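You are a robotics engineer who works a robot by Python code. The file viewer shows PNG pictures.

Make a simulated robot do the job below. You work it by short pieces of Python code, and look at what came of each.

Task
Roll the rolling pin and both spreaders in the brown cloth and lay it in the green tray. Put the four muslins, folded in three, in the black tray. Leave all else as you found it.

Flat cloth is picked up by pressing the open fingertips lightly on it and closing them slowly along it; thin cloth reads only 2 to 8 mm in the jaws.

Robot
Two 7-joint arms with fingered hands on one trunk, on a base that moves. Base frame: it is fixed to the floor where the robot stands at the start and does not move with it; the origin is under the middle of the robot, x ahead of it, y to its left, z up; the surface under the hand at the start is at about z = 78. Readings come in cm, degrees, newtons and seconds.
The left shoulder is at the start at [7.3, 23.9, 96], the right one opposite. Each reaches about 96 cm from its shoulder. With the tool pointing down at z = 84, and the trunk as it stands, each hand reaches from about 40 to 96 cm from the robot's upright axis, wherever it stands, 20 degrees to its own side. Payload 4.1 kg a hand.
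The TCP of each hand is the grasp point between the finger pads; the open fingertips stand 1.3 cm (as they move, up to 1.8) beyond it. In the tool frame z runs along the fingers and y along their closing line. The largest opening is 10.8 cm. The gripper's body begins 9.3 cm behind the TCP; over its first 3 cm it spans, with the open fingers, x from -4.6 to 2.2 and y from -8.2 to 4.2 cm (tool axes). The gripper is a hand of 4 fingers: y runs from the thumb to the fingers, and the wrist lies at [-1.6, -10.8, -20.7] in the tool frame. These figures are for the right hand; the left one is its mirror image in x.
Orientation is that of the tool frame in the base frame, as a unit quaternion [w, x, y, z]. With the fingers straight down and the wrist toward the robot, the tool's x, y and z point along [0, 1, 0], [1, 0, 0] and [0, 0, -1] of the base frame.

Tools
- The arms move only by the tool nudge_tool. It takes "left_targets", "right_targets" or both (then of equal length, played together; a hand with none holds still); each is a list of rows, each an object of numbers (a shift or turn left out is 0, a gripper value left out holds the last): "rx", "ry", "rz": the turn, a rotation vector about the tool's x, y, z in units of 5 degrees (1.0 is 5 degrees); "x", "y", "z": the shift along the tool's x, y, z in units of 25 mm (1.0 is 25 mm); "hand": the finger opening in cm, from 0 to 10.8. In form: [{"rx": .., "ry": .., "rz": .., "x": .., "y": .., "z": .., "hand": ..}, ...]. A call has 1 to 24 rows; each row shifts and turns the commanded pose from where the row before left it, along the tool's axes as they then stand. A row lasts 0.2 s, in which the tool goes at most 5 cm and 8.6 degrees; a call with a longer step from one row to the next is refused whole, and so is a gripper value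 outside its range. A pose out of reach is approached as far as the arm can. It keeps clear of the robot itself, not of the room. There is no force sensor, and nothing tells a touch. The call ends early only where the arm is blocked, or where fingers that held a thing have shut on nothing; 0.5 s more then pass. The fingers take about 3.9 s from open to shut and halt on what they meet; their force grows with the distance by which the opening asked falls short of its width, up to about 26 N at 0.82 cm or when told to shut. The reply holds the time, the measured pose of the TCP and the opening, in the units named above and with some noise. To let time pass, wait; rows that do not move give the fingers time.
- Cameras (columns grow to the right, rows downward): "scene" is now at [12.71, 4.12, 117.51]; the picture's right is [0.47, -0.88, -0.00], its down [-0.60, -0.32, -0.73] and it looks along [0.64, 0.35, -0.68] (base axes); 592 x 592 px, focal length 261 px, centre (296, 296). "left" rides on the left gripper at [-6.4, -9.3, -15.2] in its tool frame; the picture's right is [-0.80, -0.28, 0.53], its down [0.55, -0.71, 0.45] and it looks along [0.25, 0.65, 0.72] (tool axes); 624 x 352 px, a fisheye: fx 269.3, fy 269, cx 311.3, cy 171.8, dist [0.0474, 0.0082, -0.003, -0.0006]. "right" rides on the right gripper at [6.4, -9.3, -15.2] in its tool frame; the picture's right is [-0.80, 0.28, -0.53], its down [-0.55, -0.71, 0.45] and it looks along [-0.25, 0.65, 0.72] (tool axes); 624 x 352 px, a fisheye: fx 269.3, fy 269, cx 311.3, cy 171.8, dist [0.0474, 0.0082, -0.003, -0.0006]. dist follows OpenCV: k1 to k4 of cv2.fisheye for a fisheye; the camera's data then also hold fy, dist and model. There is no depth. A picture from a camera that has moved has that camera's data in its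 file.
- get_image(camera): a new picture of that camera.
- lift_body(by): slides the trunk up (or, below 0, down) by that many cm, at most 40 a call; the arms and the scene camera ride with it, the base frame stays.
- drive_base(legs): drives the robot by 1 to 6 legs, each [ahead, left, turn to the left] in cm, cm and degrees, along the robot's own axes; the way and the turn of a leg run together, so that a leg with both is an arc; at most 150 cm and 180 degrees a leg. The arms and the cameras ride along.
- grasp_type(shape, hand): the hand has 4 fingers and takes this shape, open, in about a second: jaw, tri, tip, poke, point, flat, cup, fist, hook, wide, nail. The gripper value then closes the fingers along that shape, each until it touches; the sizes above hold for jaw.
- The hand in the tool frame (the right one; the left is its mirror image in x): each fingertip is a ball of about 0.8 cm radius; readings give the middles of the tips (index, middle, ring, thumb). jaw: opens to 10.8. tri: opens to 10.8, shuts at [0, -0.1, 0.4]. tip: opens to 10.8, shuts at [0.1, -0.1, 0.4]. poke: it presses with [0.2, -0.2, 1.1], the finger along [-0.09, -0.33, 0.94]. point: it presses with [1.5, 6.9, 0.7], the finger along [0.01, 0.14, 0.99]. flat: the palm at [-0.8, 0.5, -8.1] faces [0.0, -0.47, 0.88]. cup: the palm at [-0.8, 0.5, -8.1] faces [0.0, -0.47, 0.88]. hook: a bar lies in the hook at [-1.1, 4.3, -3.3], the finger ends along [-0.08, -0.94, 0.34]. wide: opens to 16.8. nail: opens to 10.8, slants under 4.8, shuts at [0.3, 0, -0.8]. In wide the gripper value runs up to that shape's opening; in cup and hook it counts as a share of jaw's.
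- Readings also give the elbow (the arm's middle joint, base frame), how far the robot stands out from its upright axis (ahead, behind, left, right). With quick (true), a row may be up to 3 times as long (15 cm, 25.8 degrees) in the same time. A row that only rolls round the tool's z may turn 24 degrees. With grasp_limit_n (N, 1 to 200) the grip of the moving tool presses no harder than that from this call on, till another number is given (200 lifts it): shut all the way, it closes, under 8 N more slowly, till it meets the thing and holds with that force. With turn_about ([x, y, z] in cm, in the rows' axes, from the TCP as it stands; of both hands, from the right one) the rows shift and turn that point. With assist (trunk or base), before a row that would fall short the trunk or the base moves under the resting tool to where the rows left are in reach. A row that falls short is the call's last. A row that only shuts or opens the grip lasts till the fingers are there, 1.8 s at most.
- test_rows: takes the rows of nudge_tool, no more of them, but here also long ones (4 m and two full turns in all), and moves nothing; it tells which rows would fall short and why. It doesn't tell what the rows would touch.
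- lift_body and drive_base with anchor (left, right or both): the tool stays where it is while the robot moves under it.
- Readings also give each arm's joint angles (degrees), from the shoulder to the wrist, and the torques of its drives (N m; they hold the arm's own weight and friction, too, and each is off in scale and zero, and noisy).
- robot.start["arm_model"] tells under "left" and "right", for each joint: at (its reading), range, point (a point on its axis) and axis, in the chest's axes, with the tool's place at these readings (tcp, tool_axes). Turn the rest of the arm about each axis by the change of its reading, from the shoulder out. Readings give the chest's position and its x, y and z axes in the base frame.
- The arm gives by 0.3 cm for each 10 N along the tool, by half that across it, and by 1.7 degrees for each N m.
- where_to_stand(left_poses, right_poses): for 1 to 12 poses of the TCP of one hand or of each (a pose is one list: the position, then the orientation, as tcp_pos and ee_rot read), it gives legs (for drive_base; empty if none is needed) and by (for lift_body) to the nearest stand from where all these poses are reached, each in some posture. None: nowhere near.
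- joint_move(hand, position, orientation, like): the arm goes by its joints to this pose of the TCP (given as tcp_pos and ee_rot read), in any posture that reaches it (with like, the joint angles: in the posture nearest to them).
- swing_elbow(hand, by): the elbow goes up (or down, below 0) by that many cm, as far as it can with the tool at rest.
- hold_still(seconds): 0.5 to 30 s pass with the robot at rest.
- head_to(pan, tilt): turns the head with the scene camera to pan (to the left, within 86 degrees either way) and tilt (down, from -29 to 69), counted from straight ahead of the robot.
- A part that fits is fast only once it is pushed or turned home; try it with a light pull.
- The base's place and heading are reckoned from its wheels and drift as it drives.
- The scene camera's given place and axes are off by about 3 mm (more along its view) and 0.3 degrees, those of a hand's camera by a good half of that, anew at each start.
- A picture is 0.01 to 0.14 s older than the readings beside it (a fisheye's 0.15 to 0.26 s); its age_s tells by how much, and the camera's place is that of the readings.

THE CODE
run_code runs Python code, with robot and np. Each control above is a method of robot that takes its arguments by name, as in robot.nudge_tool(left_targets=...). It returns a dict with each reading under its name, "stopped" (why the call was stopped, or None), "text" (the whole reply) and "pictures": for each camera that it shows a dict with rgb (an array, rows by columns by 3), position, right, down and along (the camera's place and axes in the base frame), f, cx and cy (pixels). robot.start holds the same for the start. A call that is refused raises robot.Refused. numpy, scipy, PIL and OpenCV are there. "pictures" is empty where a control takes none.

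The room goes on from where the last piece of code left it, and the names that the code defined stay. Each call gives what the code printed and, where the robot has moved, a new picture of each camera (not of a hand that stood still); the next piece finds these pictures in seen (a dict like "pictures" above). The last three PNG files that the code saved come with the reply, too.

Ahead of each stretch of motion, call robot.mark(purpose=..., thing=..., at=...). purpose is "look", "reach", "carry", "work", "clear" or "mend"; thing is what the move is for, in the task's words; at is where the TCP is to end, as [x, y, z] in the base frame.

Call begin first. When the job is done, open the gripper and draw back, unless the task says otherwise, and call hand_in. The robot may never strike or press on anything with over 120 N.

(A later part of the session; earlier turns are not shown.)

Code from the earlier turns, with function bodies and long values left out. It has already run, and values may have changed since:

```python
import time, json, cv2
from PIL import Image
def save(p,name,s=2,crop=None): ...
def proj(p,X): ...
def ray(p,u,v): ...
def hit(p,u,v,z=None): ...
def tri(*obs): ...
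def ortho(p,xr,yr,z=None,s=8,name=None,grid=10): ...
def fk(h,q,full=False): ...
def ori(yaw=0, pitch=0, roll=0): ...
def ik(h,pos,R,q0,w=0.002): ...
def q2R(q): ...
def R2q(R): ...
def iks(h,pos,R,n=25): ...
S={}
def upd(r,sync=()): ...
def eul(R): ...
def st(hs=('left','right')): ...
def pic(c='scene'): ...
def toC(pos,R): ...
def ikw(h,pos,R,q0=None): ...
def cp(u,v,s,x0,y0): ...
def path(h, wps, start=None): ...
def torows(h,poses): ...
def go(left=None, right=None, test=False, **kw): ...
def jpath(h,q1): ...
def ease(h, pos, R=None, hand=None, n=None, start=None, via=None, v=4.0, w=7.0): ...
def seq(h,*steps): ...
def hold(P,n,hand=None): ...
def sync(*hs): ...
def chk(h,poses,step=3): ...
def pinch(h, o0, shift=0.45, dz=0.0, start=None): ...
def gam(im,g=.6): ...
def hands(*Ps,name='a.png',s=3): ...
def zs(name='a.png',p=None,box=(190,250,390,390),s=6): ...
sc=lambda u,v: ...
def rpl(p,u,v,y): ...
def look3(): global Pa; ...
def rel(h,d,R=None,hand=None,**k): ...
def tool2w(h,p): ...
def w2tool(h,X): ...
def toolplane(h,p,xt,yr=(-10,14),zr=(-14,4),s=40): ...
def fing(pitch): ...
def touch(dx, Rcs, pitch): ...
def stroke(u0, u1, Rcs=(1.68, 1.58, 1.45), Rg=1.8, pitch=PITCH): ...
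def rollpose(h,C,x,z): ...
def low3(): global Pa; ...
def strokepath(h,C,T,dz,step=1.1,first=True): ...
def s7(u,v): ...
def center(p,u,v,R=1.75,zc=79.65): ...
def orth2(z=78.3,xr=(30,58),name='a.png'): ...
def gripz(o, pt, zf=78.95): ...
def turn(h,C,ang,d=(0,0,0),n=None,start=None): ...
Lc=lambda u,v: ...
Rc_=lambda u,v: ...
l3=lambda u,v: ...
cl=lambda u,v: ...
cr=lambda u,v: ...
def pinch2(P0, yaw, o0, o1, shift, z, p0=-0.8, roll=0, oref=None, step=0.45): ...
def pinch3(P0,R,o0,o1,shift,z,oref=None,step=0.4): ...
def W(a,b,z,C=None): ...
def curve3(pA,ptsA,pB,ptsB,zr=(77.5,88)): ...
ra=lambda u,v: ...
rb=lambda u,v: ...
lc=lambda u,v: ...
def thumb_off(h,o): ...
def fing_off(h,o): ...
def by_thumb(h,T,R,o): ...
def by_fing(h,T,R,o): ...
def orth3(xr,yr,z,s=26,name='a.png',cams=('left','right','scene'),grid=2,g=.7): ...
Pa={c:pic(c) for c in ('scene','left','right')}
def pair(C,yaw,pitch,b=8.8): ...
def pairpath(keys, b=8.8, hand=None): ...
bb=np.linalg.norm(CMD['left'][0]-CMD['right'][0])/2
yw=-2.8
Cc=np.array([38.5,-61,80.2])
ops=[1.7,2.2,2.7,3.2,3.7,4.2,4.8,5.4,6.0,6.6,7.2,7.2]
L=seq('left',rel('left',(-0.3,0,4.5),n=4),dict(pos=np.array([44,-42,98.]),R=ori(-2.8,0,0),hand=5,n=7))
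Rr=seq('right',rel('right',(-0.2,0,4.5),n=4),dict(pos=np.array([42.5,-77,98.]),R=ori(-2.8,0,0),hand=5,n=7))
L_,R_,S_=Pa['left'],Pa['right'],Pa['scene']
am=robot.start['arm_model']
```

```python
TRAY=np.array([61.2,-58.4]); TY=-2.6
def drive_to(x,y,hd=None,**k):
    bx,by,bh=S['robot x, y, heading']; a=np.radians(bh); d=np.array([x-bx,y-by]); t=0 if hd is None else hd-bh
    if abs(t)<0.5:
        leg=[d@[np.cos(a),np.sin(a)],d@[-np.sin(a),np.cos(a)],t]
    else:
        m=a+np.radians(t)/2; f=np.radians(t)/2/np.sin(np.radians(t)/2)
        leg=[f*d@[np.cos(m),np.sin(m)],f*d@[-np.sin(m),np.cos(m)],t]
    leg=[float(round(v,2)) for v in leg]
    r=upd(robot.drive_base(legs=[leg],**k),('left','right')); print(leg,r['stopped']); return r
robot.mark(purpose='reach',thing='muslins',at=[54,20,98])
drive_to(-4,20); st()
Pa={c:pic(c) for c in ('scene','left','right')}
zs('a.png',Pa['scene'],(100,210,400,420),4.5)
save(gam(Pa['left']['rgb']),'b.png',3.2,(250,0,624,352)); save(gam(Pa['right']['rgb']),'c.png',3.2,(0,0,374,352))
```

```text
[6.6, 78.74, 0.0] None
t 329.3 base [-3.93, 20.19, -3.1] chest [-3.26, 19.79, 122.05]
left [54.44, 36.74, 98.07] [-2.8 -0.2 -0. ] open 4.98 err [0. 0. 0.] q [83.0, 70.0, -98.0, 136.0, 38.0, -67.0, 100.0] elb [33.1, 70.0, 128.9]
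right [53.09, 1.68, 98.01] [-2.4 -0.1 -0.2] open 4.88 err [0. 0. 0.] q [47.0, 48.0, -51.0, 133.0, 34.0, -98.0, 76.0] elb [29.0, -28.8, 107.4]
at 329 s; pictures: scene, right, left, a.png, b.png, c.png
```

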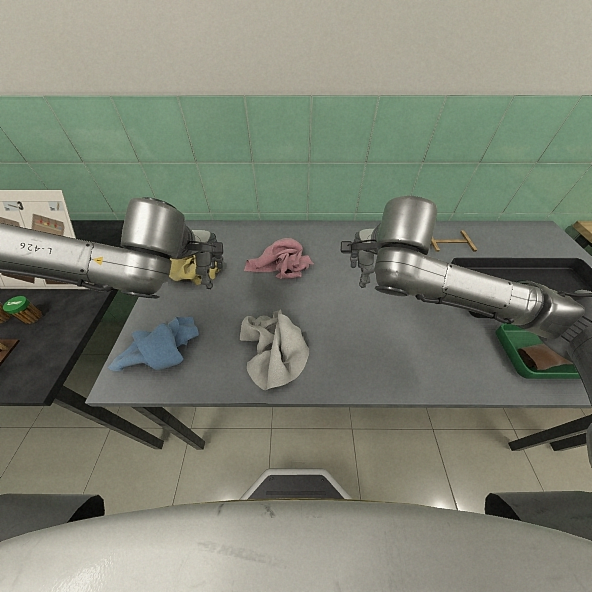

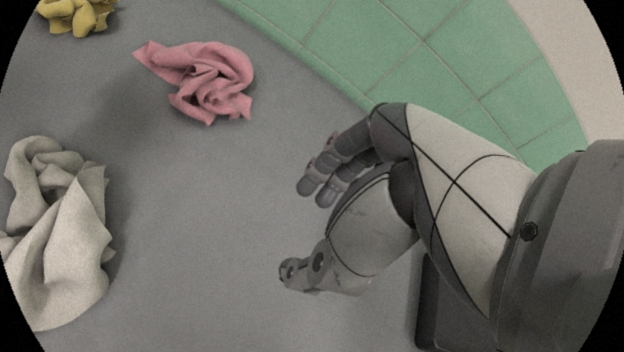

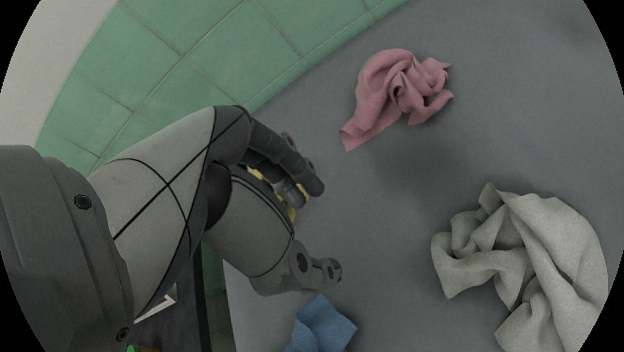

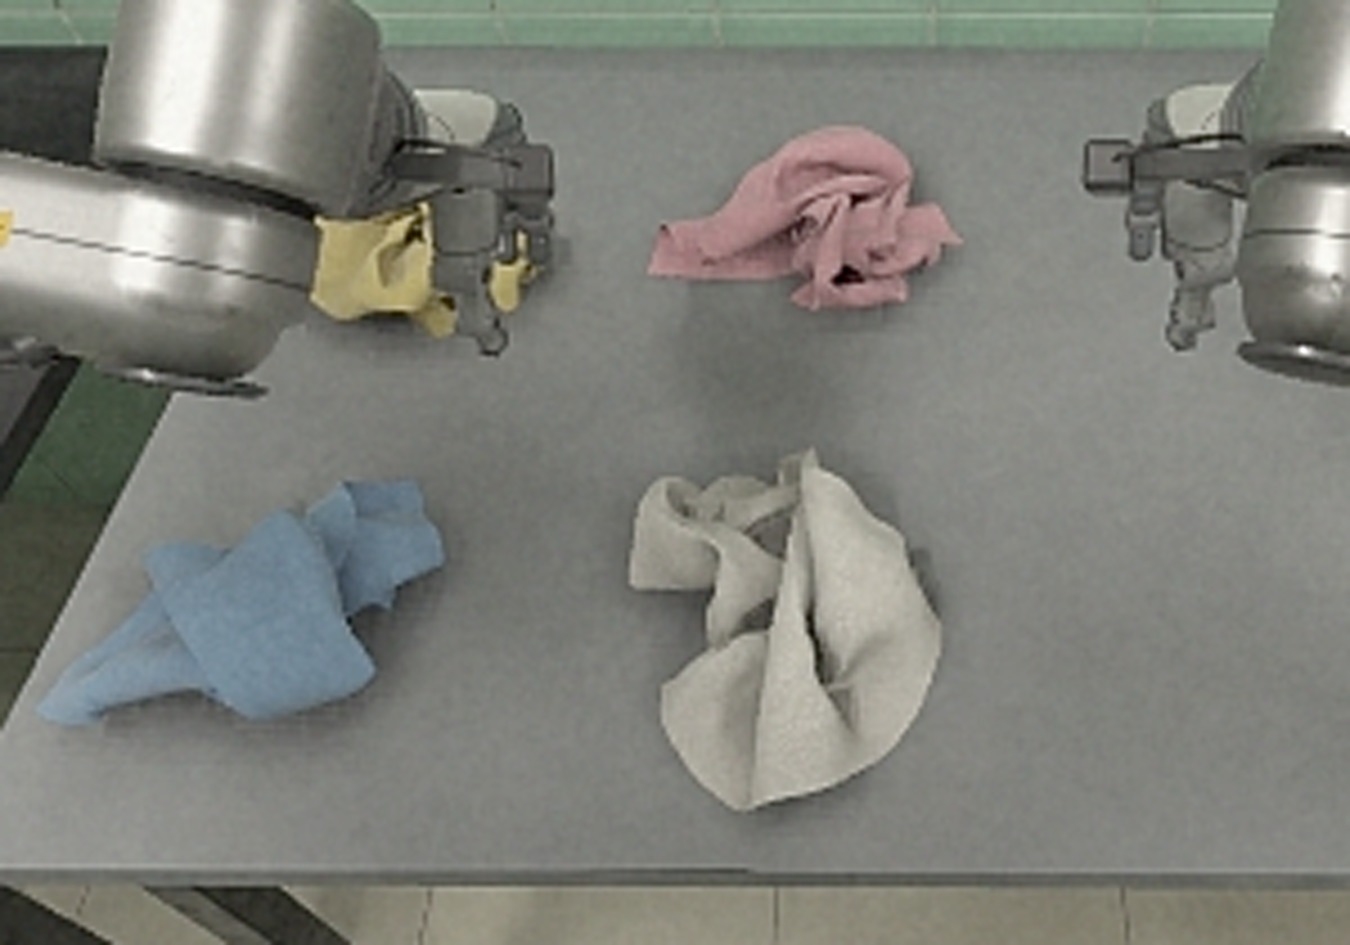

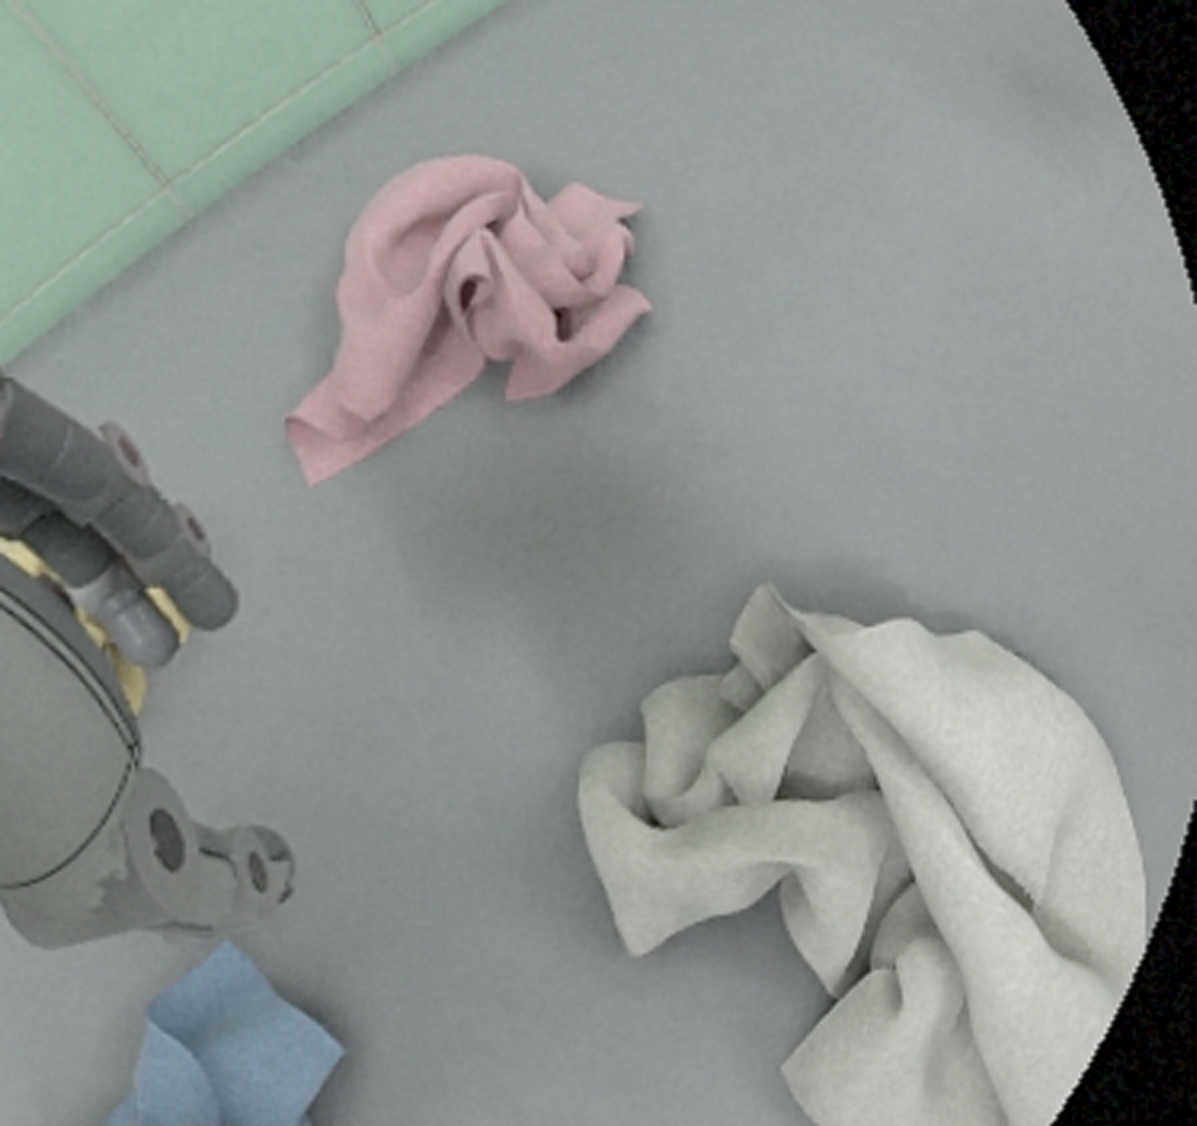

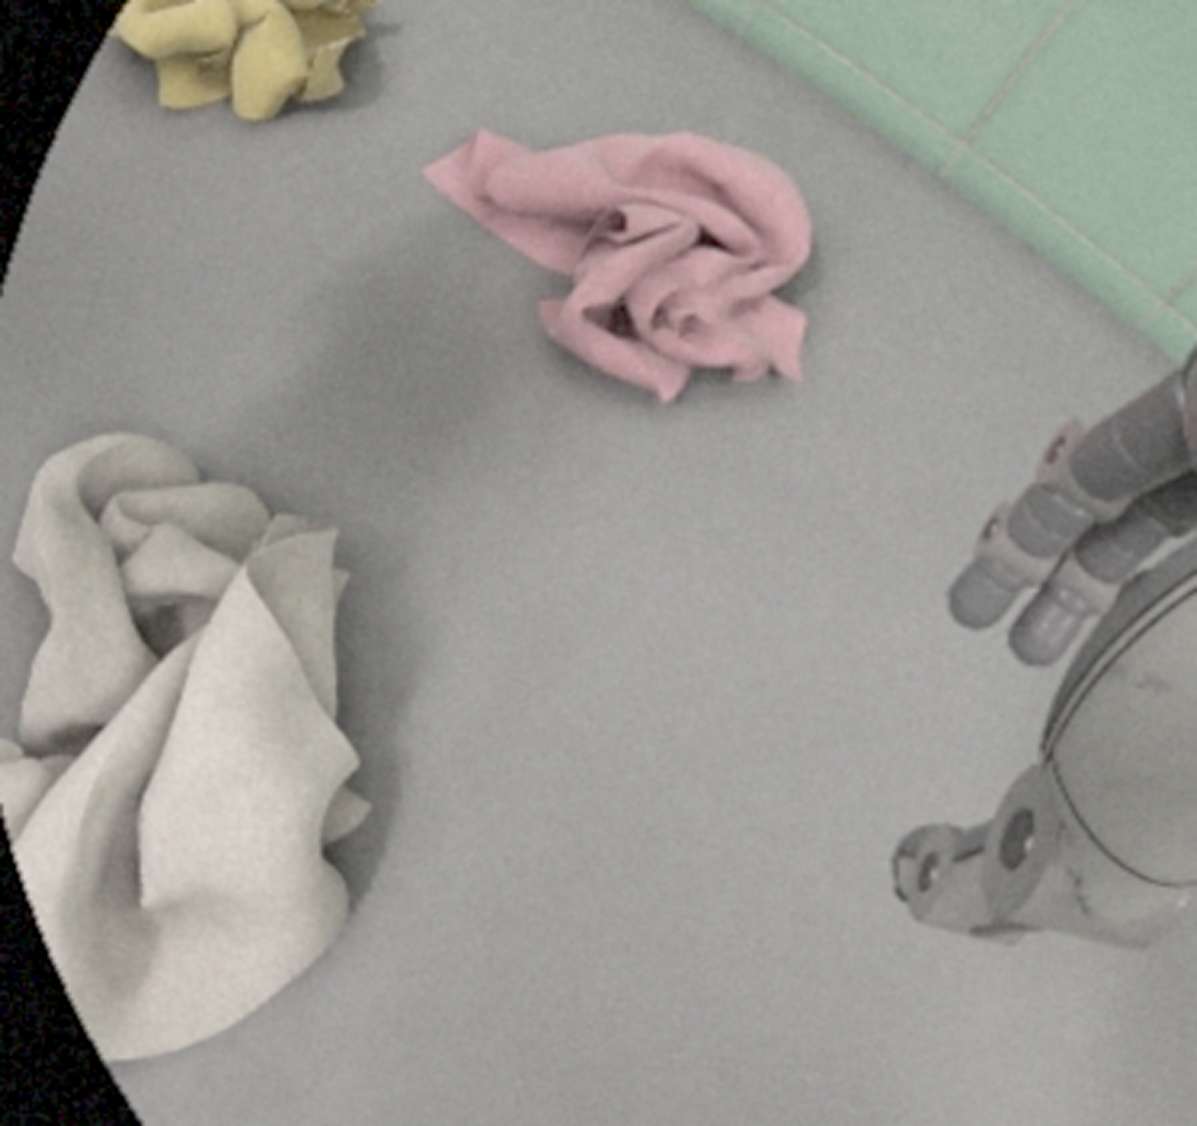

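```python
def picn(c,n=4):
    ps=[pic(c) for _ in range(n)]; p=dict(ps[-1]); p['rgb']=np.mean([q['rgb'].astype(float) for q in ps],0).round().astype(np.uint8); return p
def view(p,C,half,size=640,up=(0,0,1),grid=False):
    # virtual pinhole from camera p looking at C; half = half-width in cm at C
    o=np.array(p['position'],float); C=np.array(C,float); a=C-o; D=np.linalg.norm(a); a/=D
    upv=np.array(up,float)+0.3*np.array([1,0,0]); rt=np.cross(a,upv); rt/=np.linalg.norm(rt); dn=np.cross(a,rt)
    g=(np.arange(size)+.5-size/2)/(size/2)*half
    U,V=np.meshgrid(g,g); X=C+U[...,None]*rt+V[...,None]*dn
    uv=proj(p,X).astype(np.float32)
    im=cv2.remap(np.ascontiguousarray(p['rgb']),uv[...,0],uv[...,1],cv2.INTER_CUBIC)
    return dict(rgb=im,position=o,right=rt,down=dn,along=a,f=size/2/half*D,cx=size/2-.5,cy=size/2-.5)
def enh(im,g=.8):
    x=im.astype(np.float32); lo,hi=np.percentile(x[x.sum(2)>30],(0.5,99.7)); x=np.clip((x-lo*.7)/(hi-lo*.7),0,1)**g
    return (x*255).astype(np.uint8)
def views(C,half,cams=('left','scene','right'),size=900,ticks=True):
    global V
    V={}
    for c,nm in zip(cams,'abc'):
        V[c]=view(Pa[c],C,half,size); im=enh(V[c]['rgb']).copy()
        if ticks:
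            for t in range(100,size,100):
                cv2.line(im,(t,0),(t,8),(255,255,0),1); cv2.line(im,(0,t),(8,t),(255,255,0),1)
                cv2.putText(im,str(t),(t-14,22),0,.4,(255,255,0),1); cv2.putText(im,str(t),(10,t+4),0,.4,(255,255,0),1)
        Image.fromarray(im).save(nm+'.png')
def T3(**k): return tri(*[(V[{'l':'left','r':'right','s':'scene'}[c]],*uv) for c,uv in k.items()])
Pa={c:picn(c) for c in ('scene','left','right')}
views((48,24,80),15)
```

```text
at 329 s; pictures: a.png, b.png, c.png
```

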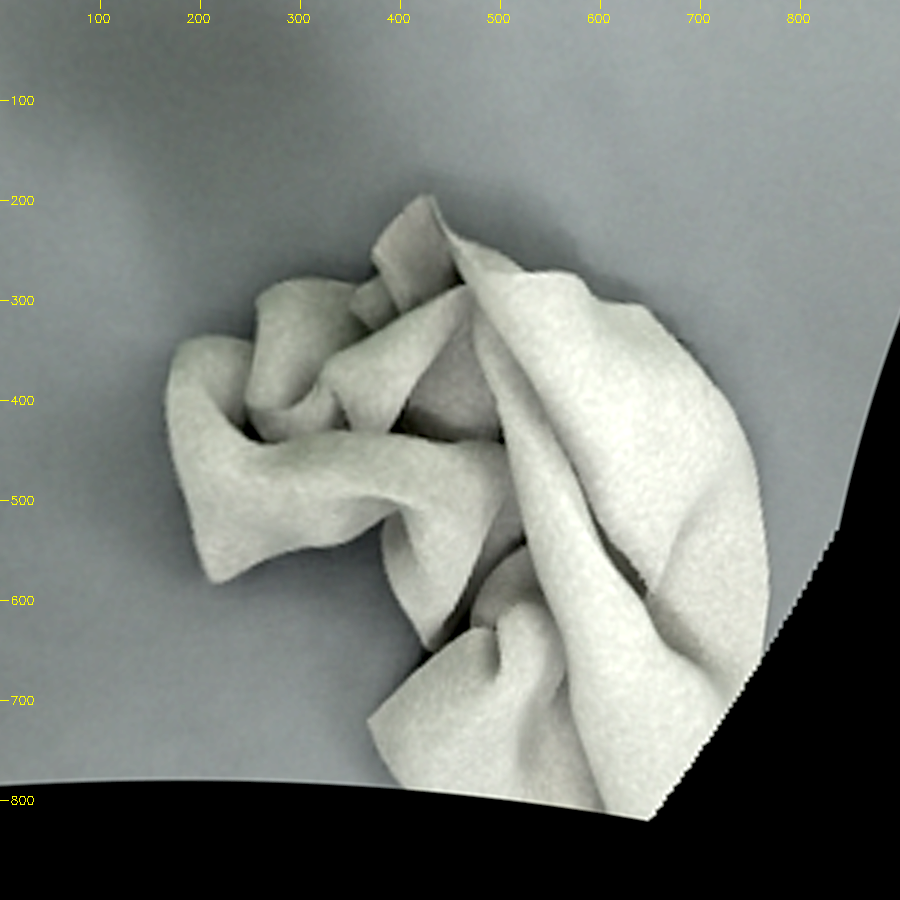

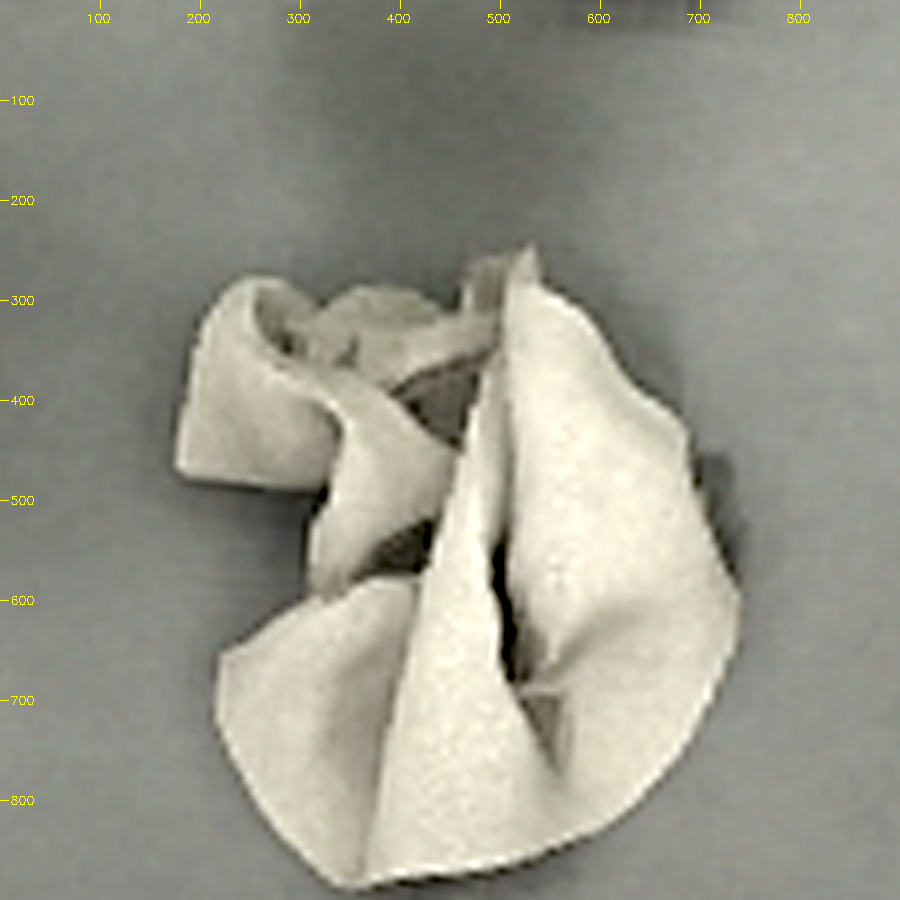

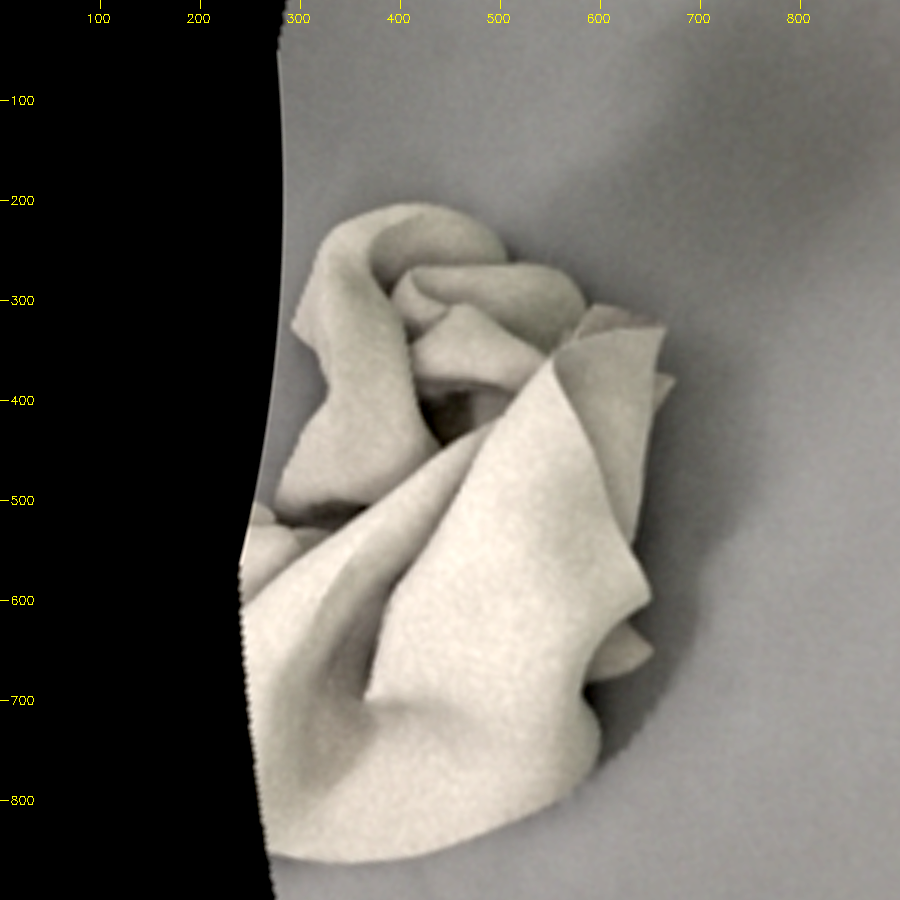

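```python
print('far tip',T3(l=(430,196),s=(528,247),r=(665,327)))
print('peak',T3(s=(508,283),r=(553,360)))
print('left tip',T3(l=(213,580),s=(180,472),r=(295,328)))
print('right tip',T3(s=(685,430),r=(650,598)))
print('near-left',T3(l=(370,720),s=(222,660)))
print('a', T3(l=(375,255),r=(595,307),s=(468,262)))
views((80,21,80),15)
```

```text
far tip (array([55.43, 21.39, 81.73]), [0.38, 0.5, 0.19])
peak (array([51.74, 22.14, 84.1 ]), [0.25, 0.25])
left tip (array([47.57, 33.02, 78.26]), [0.27, 0.23, 0.14])
right tip (array([49.12, 16.01, 80.05]), [0.25, 0.25])
near-left (array([41.04, 30.59, 77.51]), [0.39, 0.39])
a (array([54.61, 23.65, 81.47]), [0.12, 0.17, 0.24])
at 329 s; pictures: a.png, b.png, c.png
```

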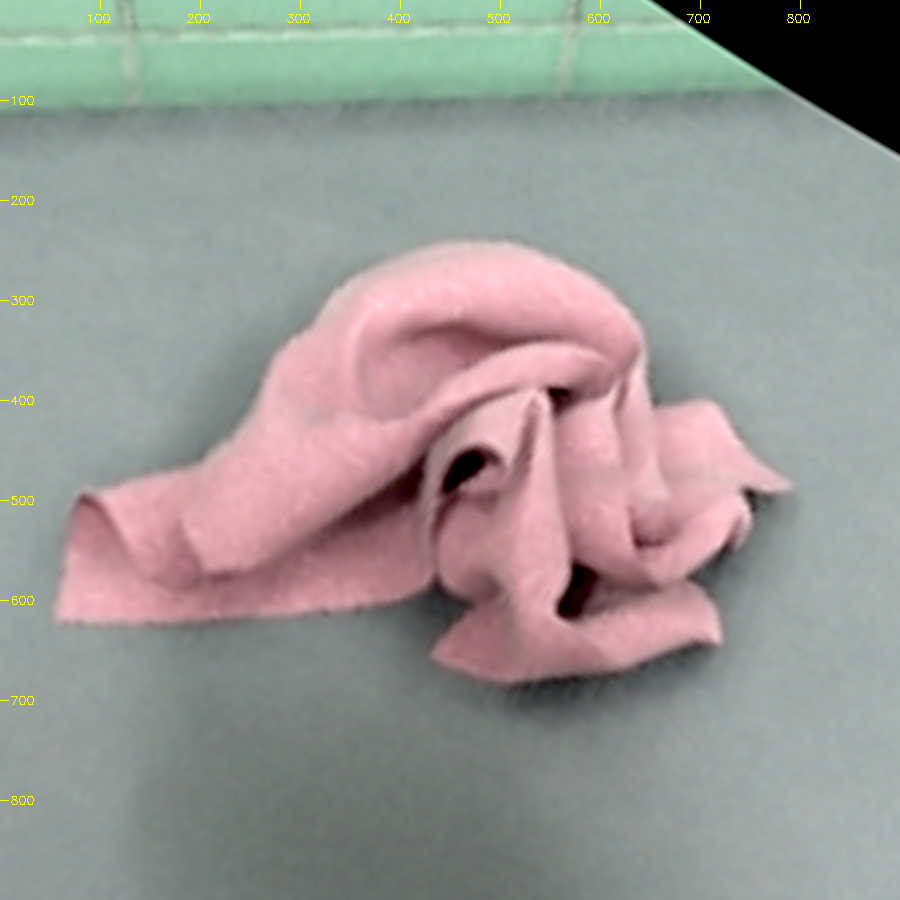

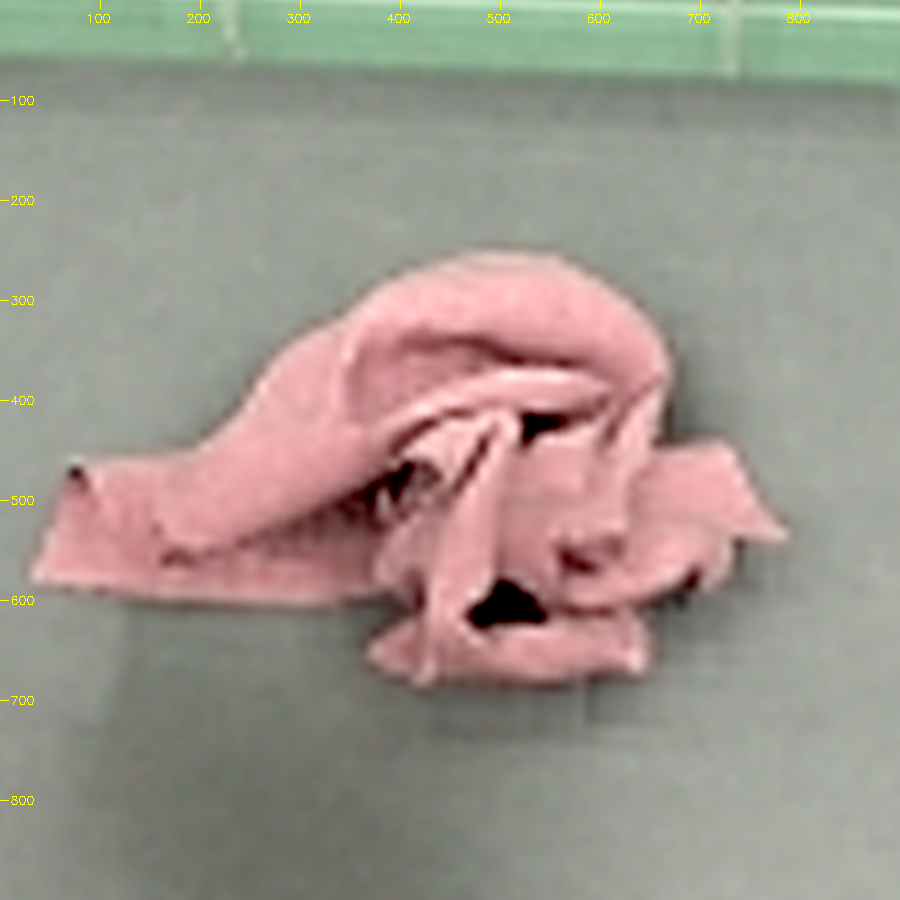

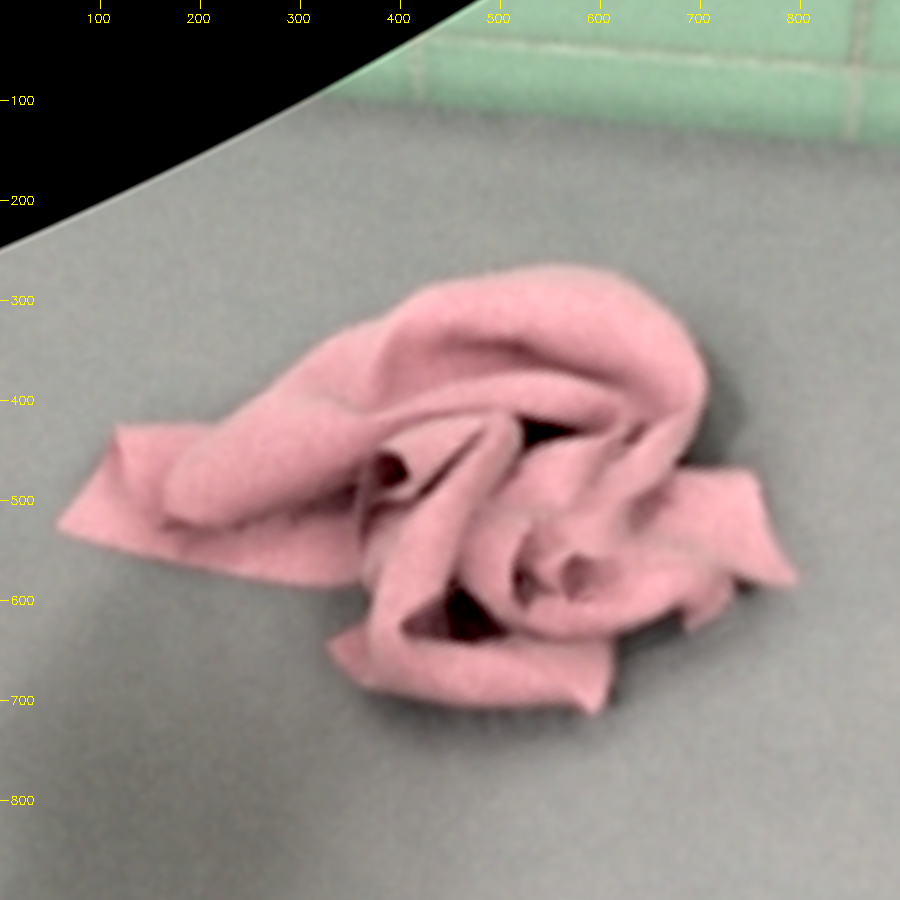

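```python
views((49,31,79.5),6)
```

```text
at 329 s; pictures: a.png, b.png, c.png
```

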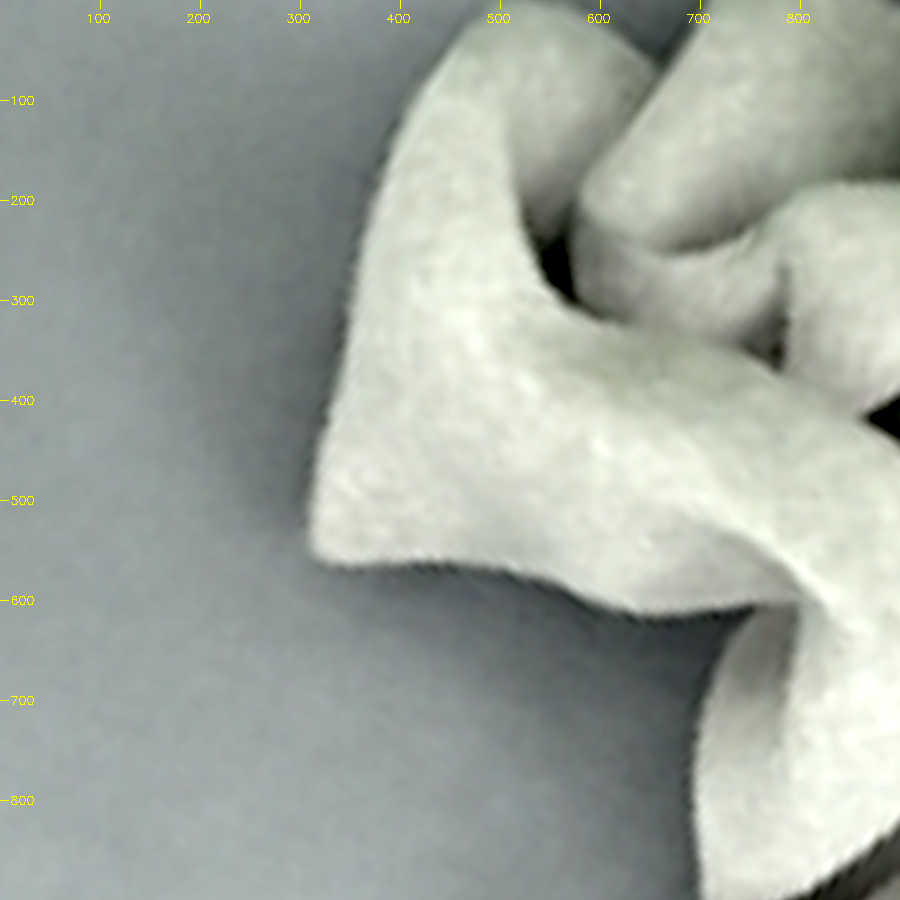

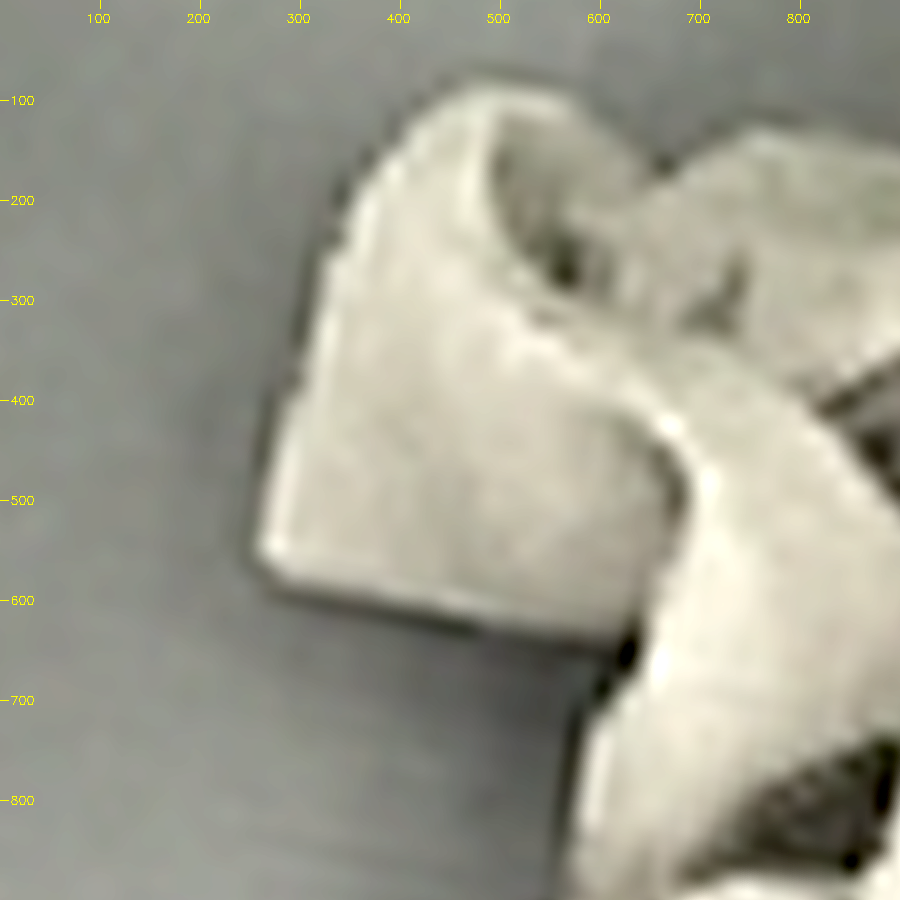

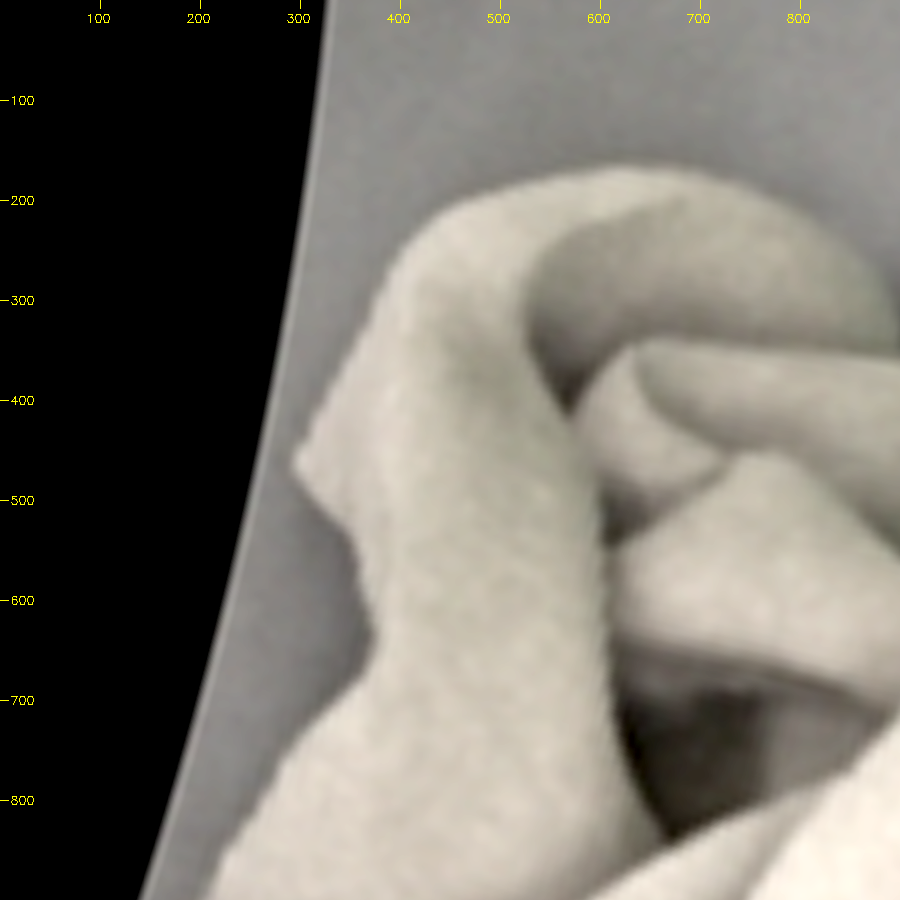

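```python
Pa={c:picn(c,8) for c in ('scene','left','right')}
views((54,22,81.5),5.5)
```

```text
at 329 s; pictures: a.png, b.png, c.png
```

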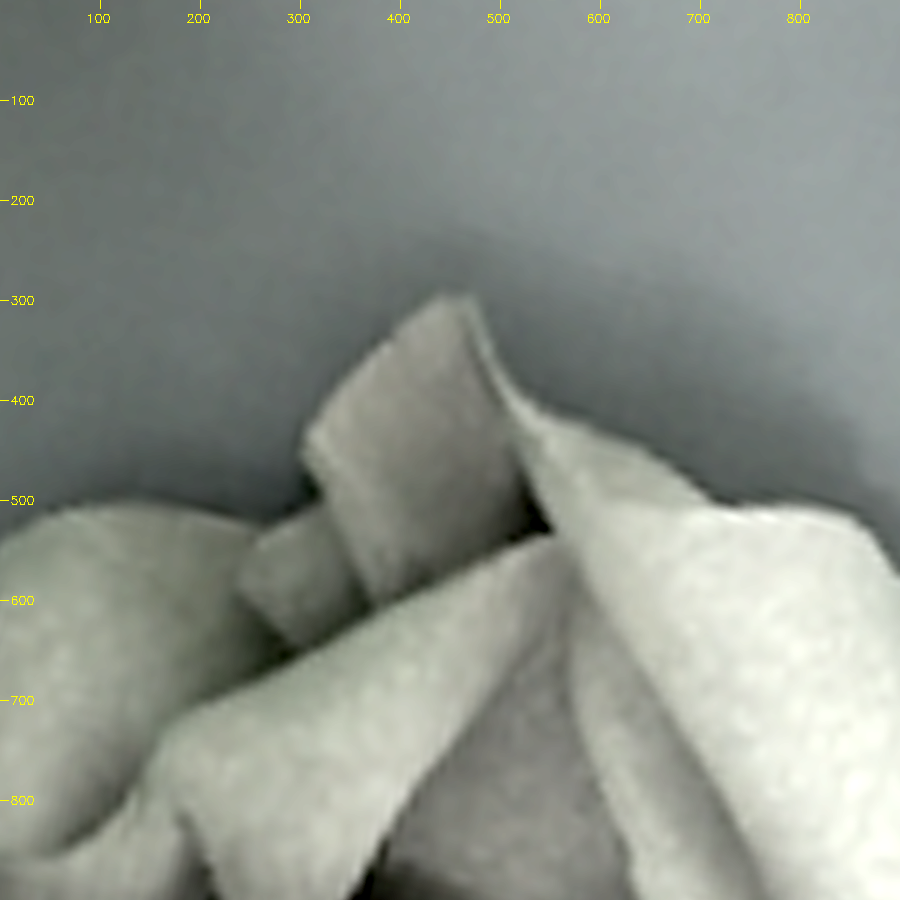

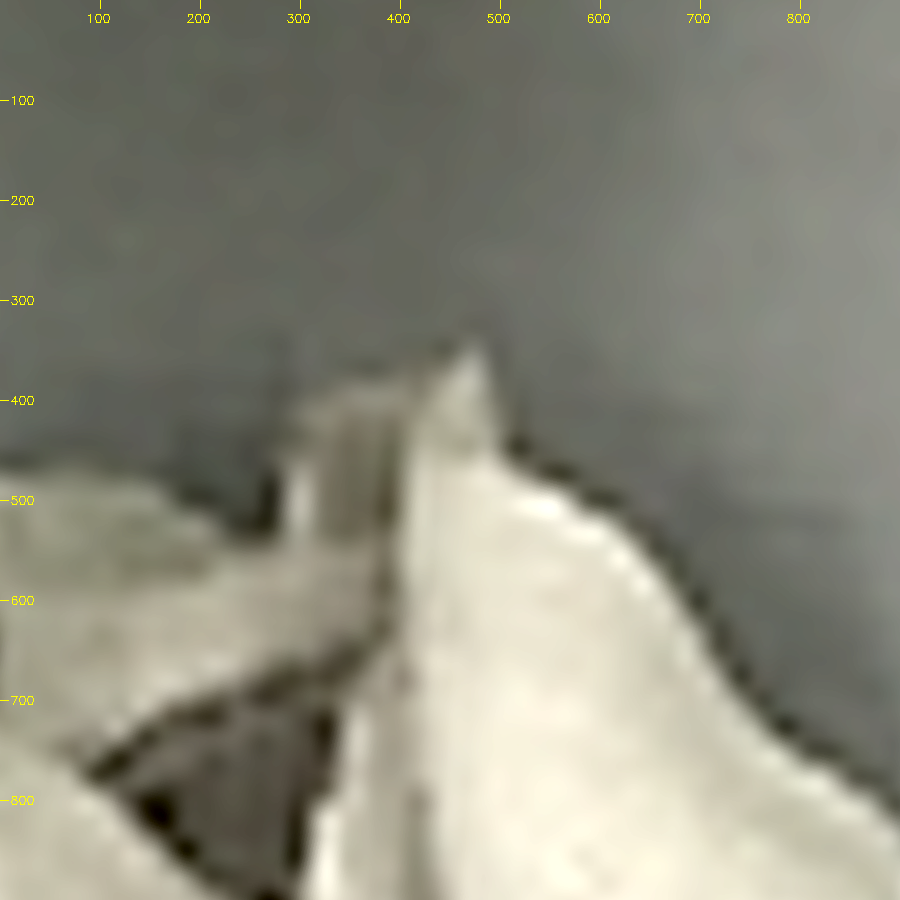

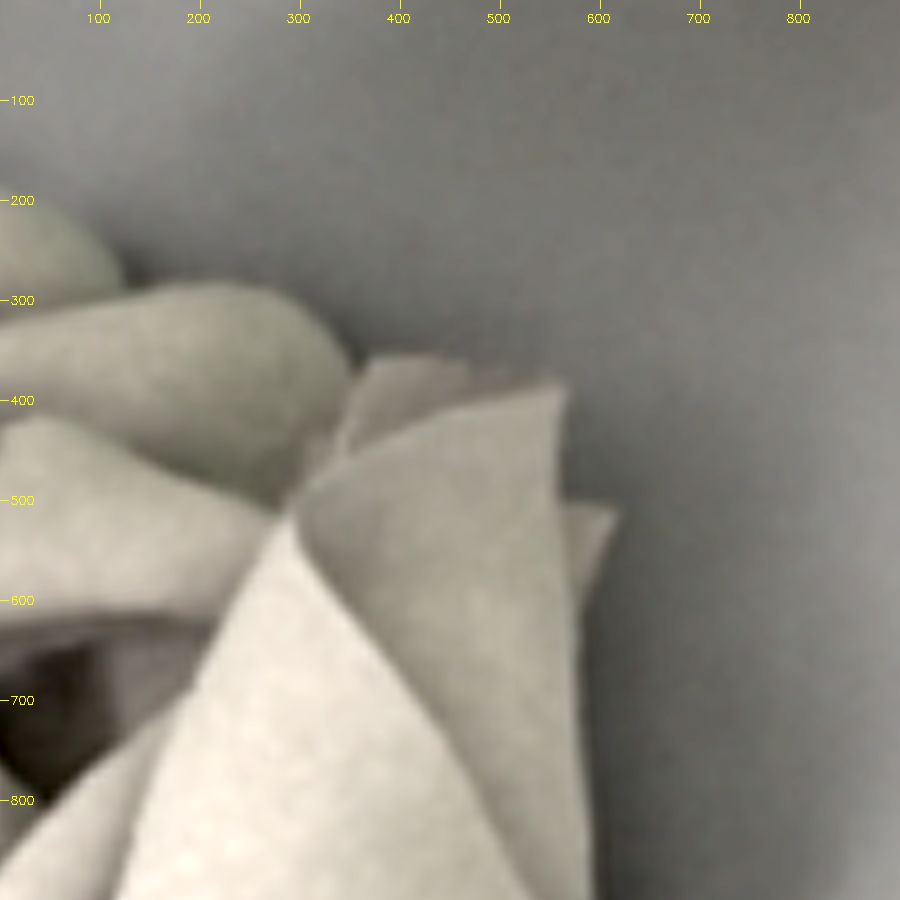

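```python
views((80,21,80),15)
print('K',T3(l=(58,620),s=(35,578),r=(57,525)))
print('F',T3(l=(85,493),s=(78,462),r=(118,427)))
print('G',T3(l=(195,580),s=(165,555),r=(170,520)))
print('Rt',T3(l=(793,490),s=(787,538),r=(797,582)))
print('Rt2',T3(l=(715,405),s=(722,447),r=(755,473)))
print('N1',T3(l=(435,657),s=(368,657),r=(330,645)))
print('N2',T3(l=(720,640),s=(640,670),r=(597,713)))
views((78,31,79),6)
```

```text
K (array([76.13, 34.27, 77.87]), [0.33, 0.35, 0.04])
F (array([79.62, 33.11, 79.74]), [0.33, 0.3, 0.17])
G (array([76.42, 29.99, 78.65]), [0.3, 0.31, 0.09])
Rt (array([77.4 ,  9.52, 78.71]), [0.2, 0.36, 0.24])
Rt2 (array([80.87, 11.37, 79.75]), [0.26, 0.55, 0.35])
N1 (array([72.64, 23.13, 78.  ]), [0.36, 0.42, 0.1])
N2 (array([71.19, 14.51, 78.85]), [0.33, 0.39, 0.26])
at 329 s; pictures: a.png, b.png, c.png
```

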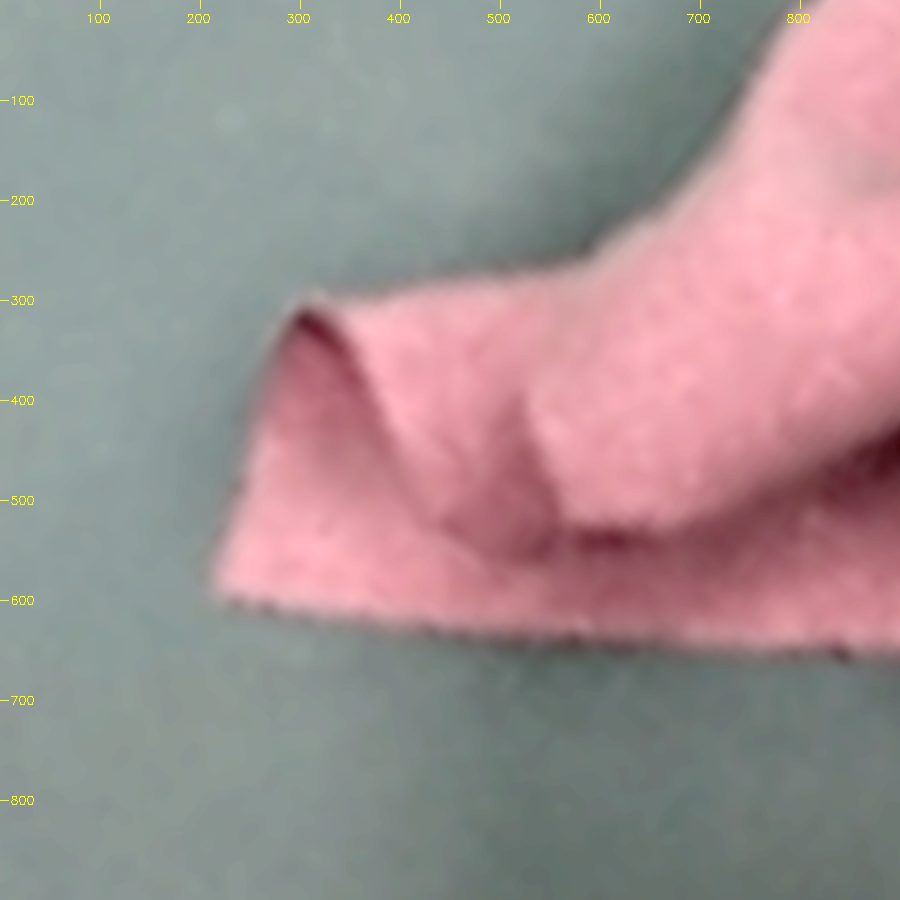

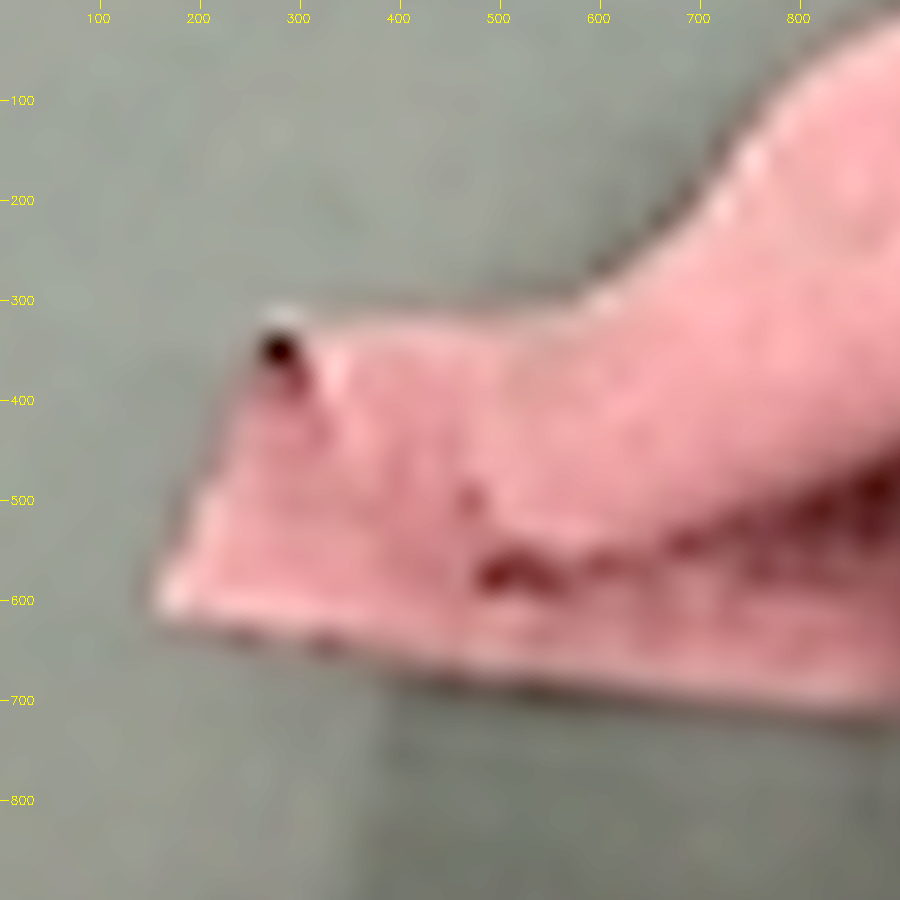

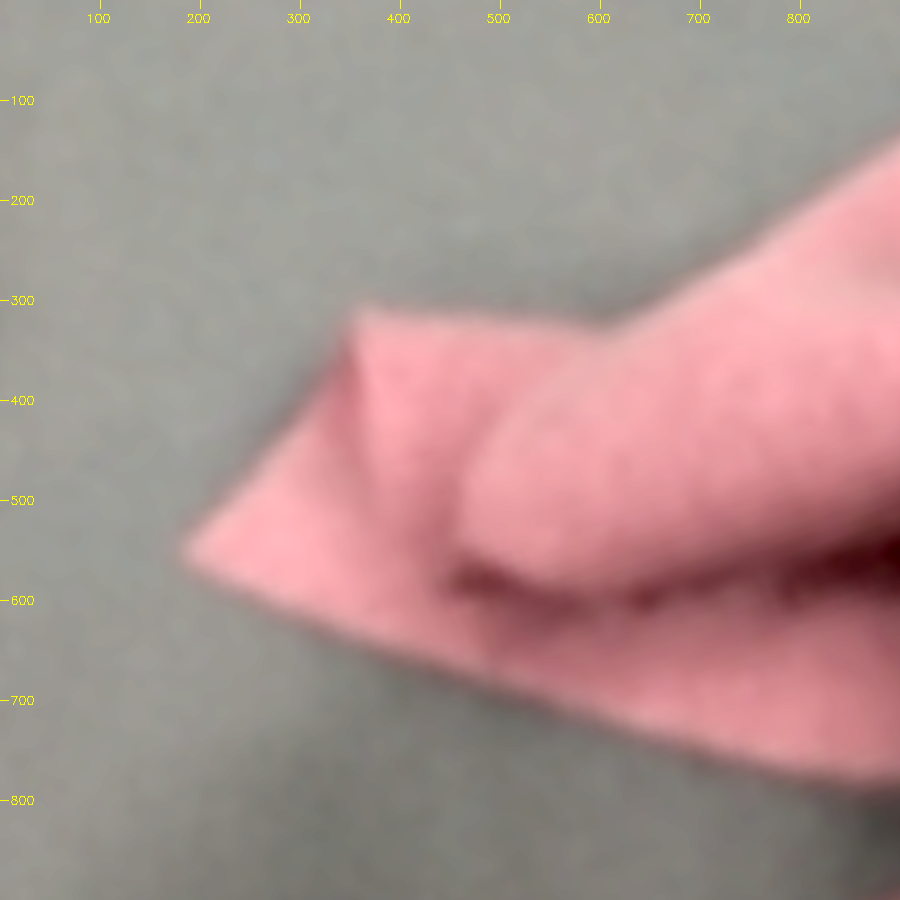

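```python
R1=ori(-3,1,0); G1=np.array([78.9,32.3,79.25])
L=seq('left',dict(pos=G1+[0,0,3.5],R=R1,hand=3.4,via=[(74,33.5,93)]))
chk('left',L,3)
robot.mark(purpose='reach',thing='pink muslin',at=G1.tolist())
r=go(L,grasp_limit_n=4); st(['left'])
Pa={c:picn(c) for c in ('scene','left','right')}
def tips(h):
    p=np.array(S[h+'_tcp_pos']); R=q2R(S[h+'_ee_rot']); return (p+np.array(S[h+'_fingertips'])@R.T).round(2)
print(tips('left'))
views((78.5,32,80),8)
```

```text
left [56. 36. 98.] [83.0, 69.0, -98.0, 132.0, 39.0, -66.0, 98.0] 0.0 [ 34.  69. 129.]
left [65. 35. 94.] [82.0, 59.0, -98.0, 113.0, 42.0, -57.0, 92.0] 0.0 [ 38.  65. 126.]
left [74. 33. 89.] [79.0, 48.0, -99.0, 91.0, 45.0, -48.0, 86.0] 0.0 [ 41.  59. 122.]
left [79. 32. 83.] [75.0, 37.0, -100.0, 71.0, 47.0, -40.0, 80.0] 0.0 [ 43.  53. 117.]
t 331.8 base [-3.93, 20.19, -3.1] chest [-3.17, 19.83, 122.0]
left [78.9, 32.28, 82.75] [-2.9  0.9 -0.1] open 3.38 err [ 0.   -0.02  0.  ] q [75.0, 37.0, -100.0, 72.0, 46.0, -41.0, 81.0] elb [42.7, 54.0, 117.1]
[[81.34 31.18 82.25]
 [81.3  33.2  82.44]
 [81.55 34.88 82.77]
 [76.48 32.6  82.47]]
at 332 s; pictures: scene, left, a.png, b.png, c.png
```

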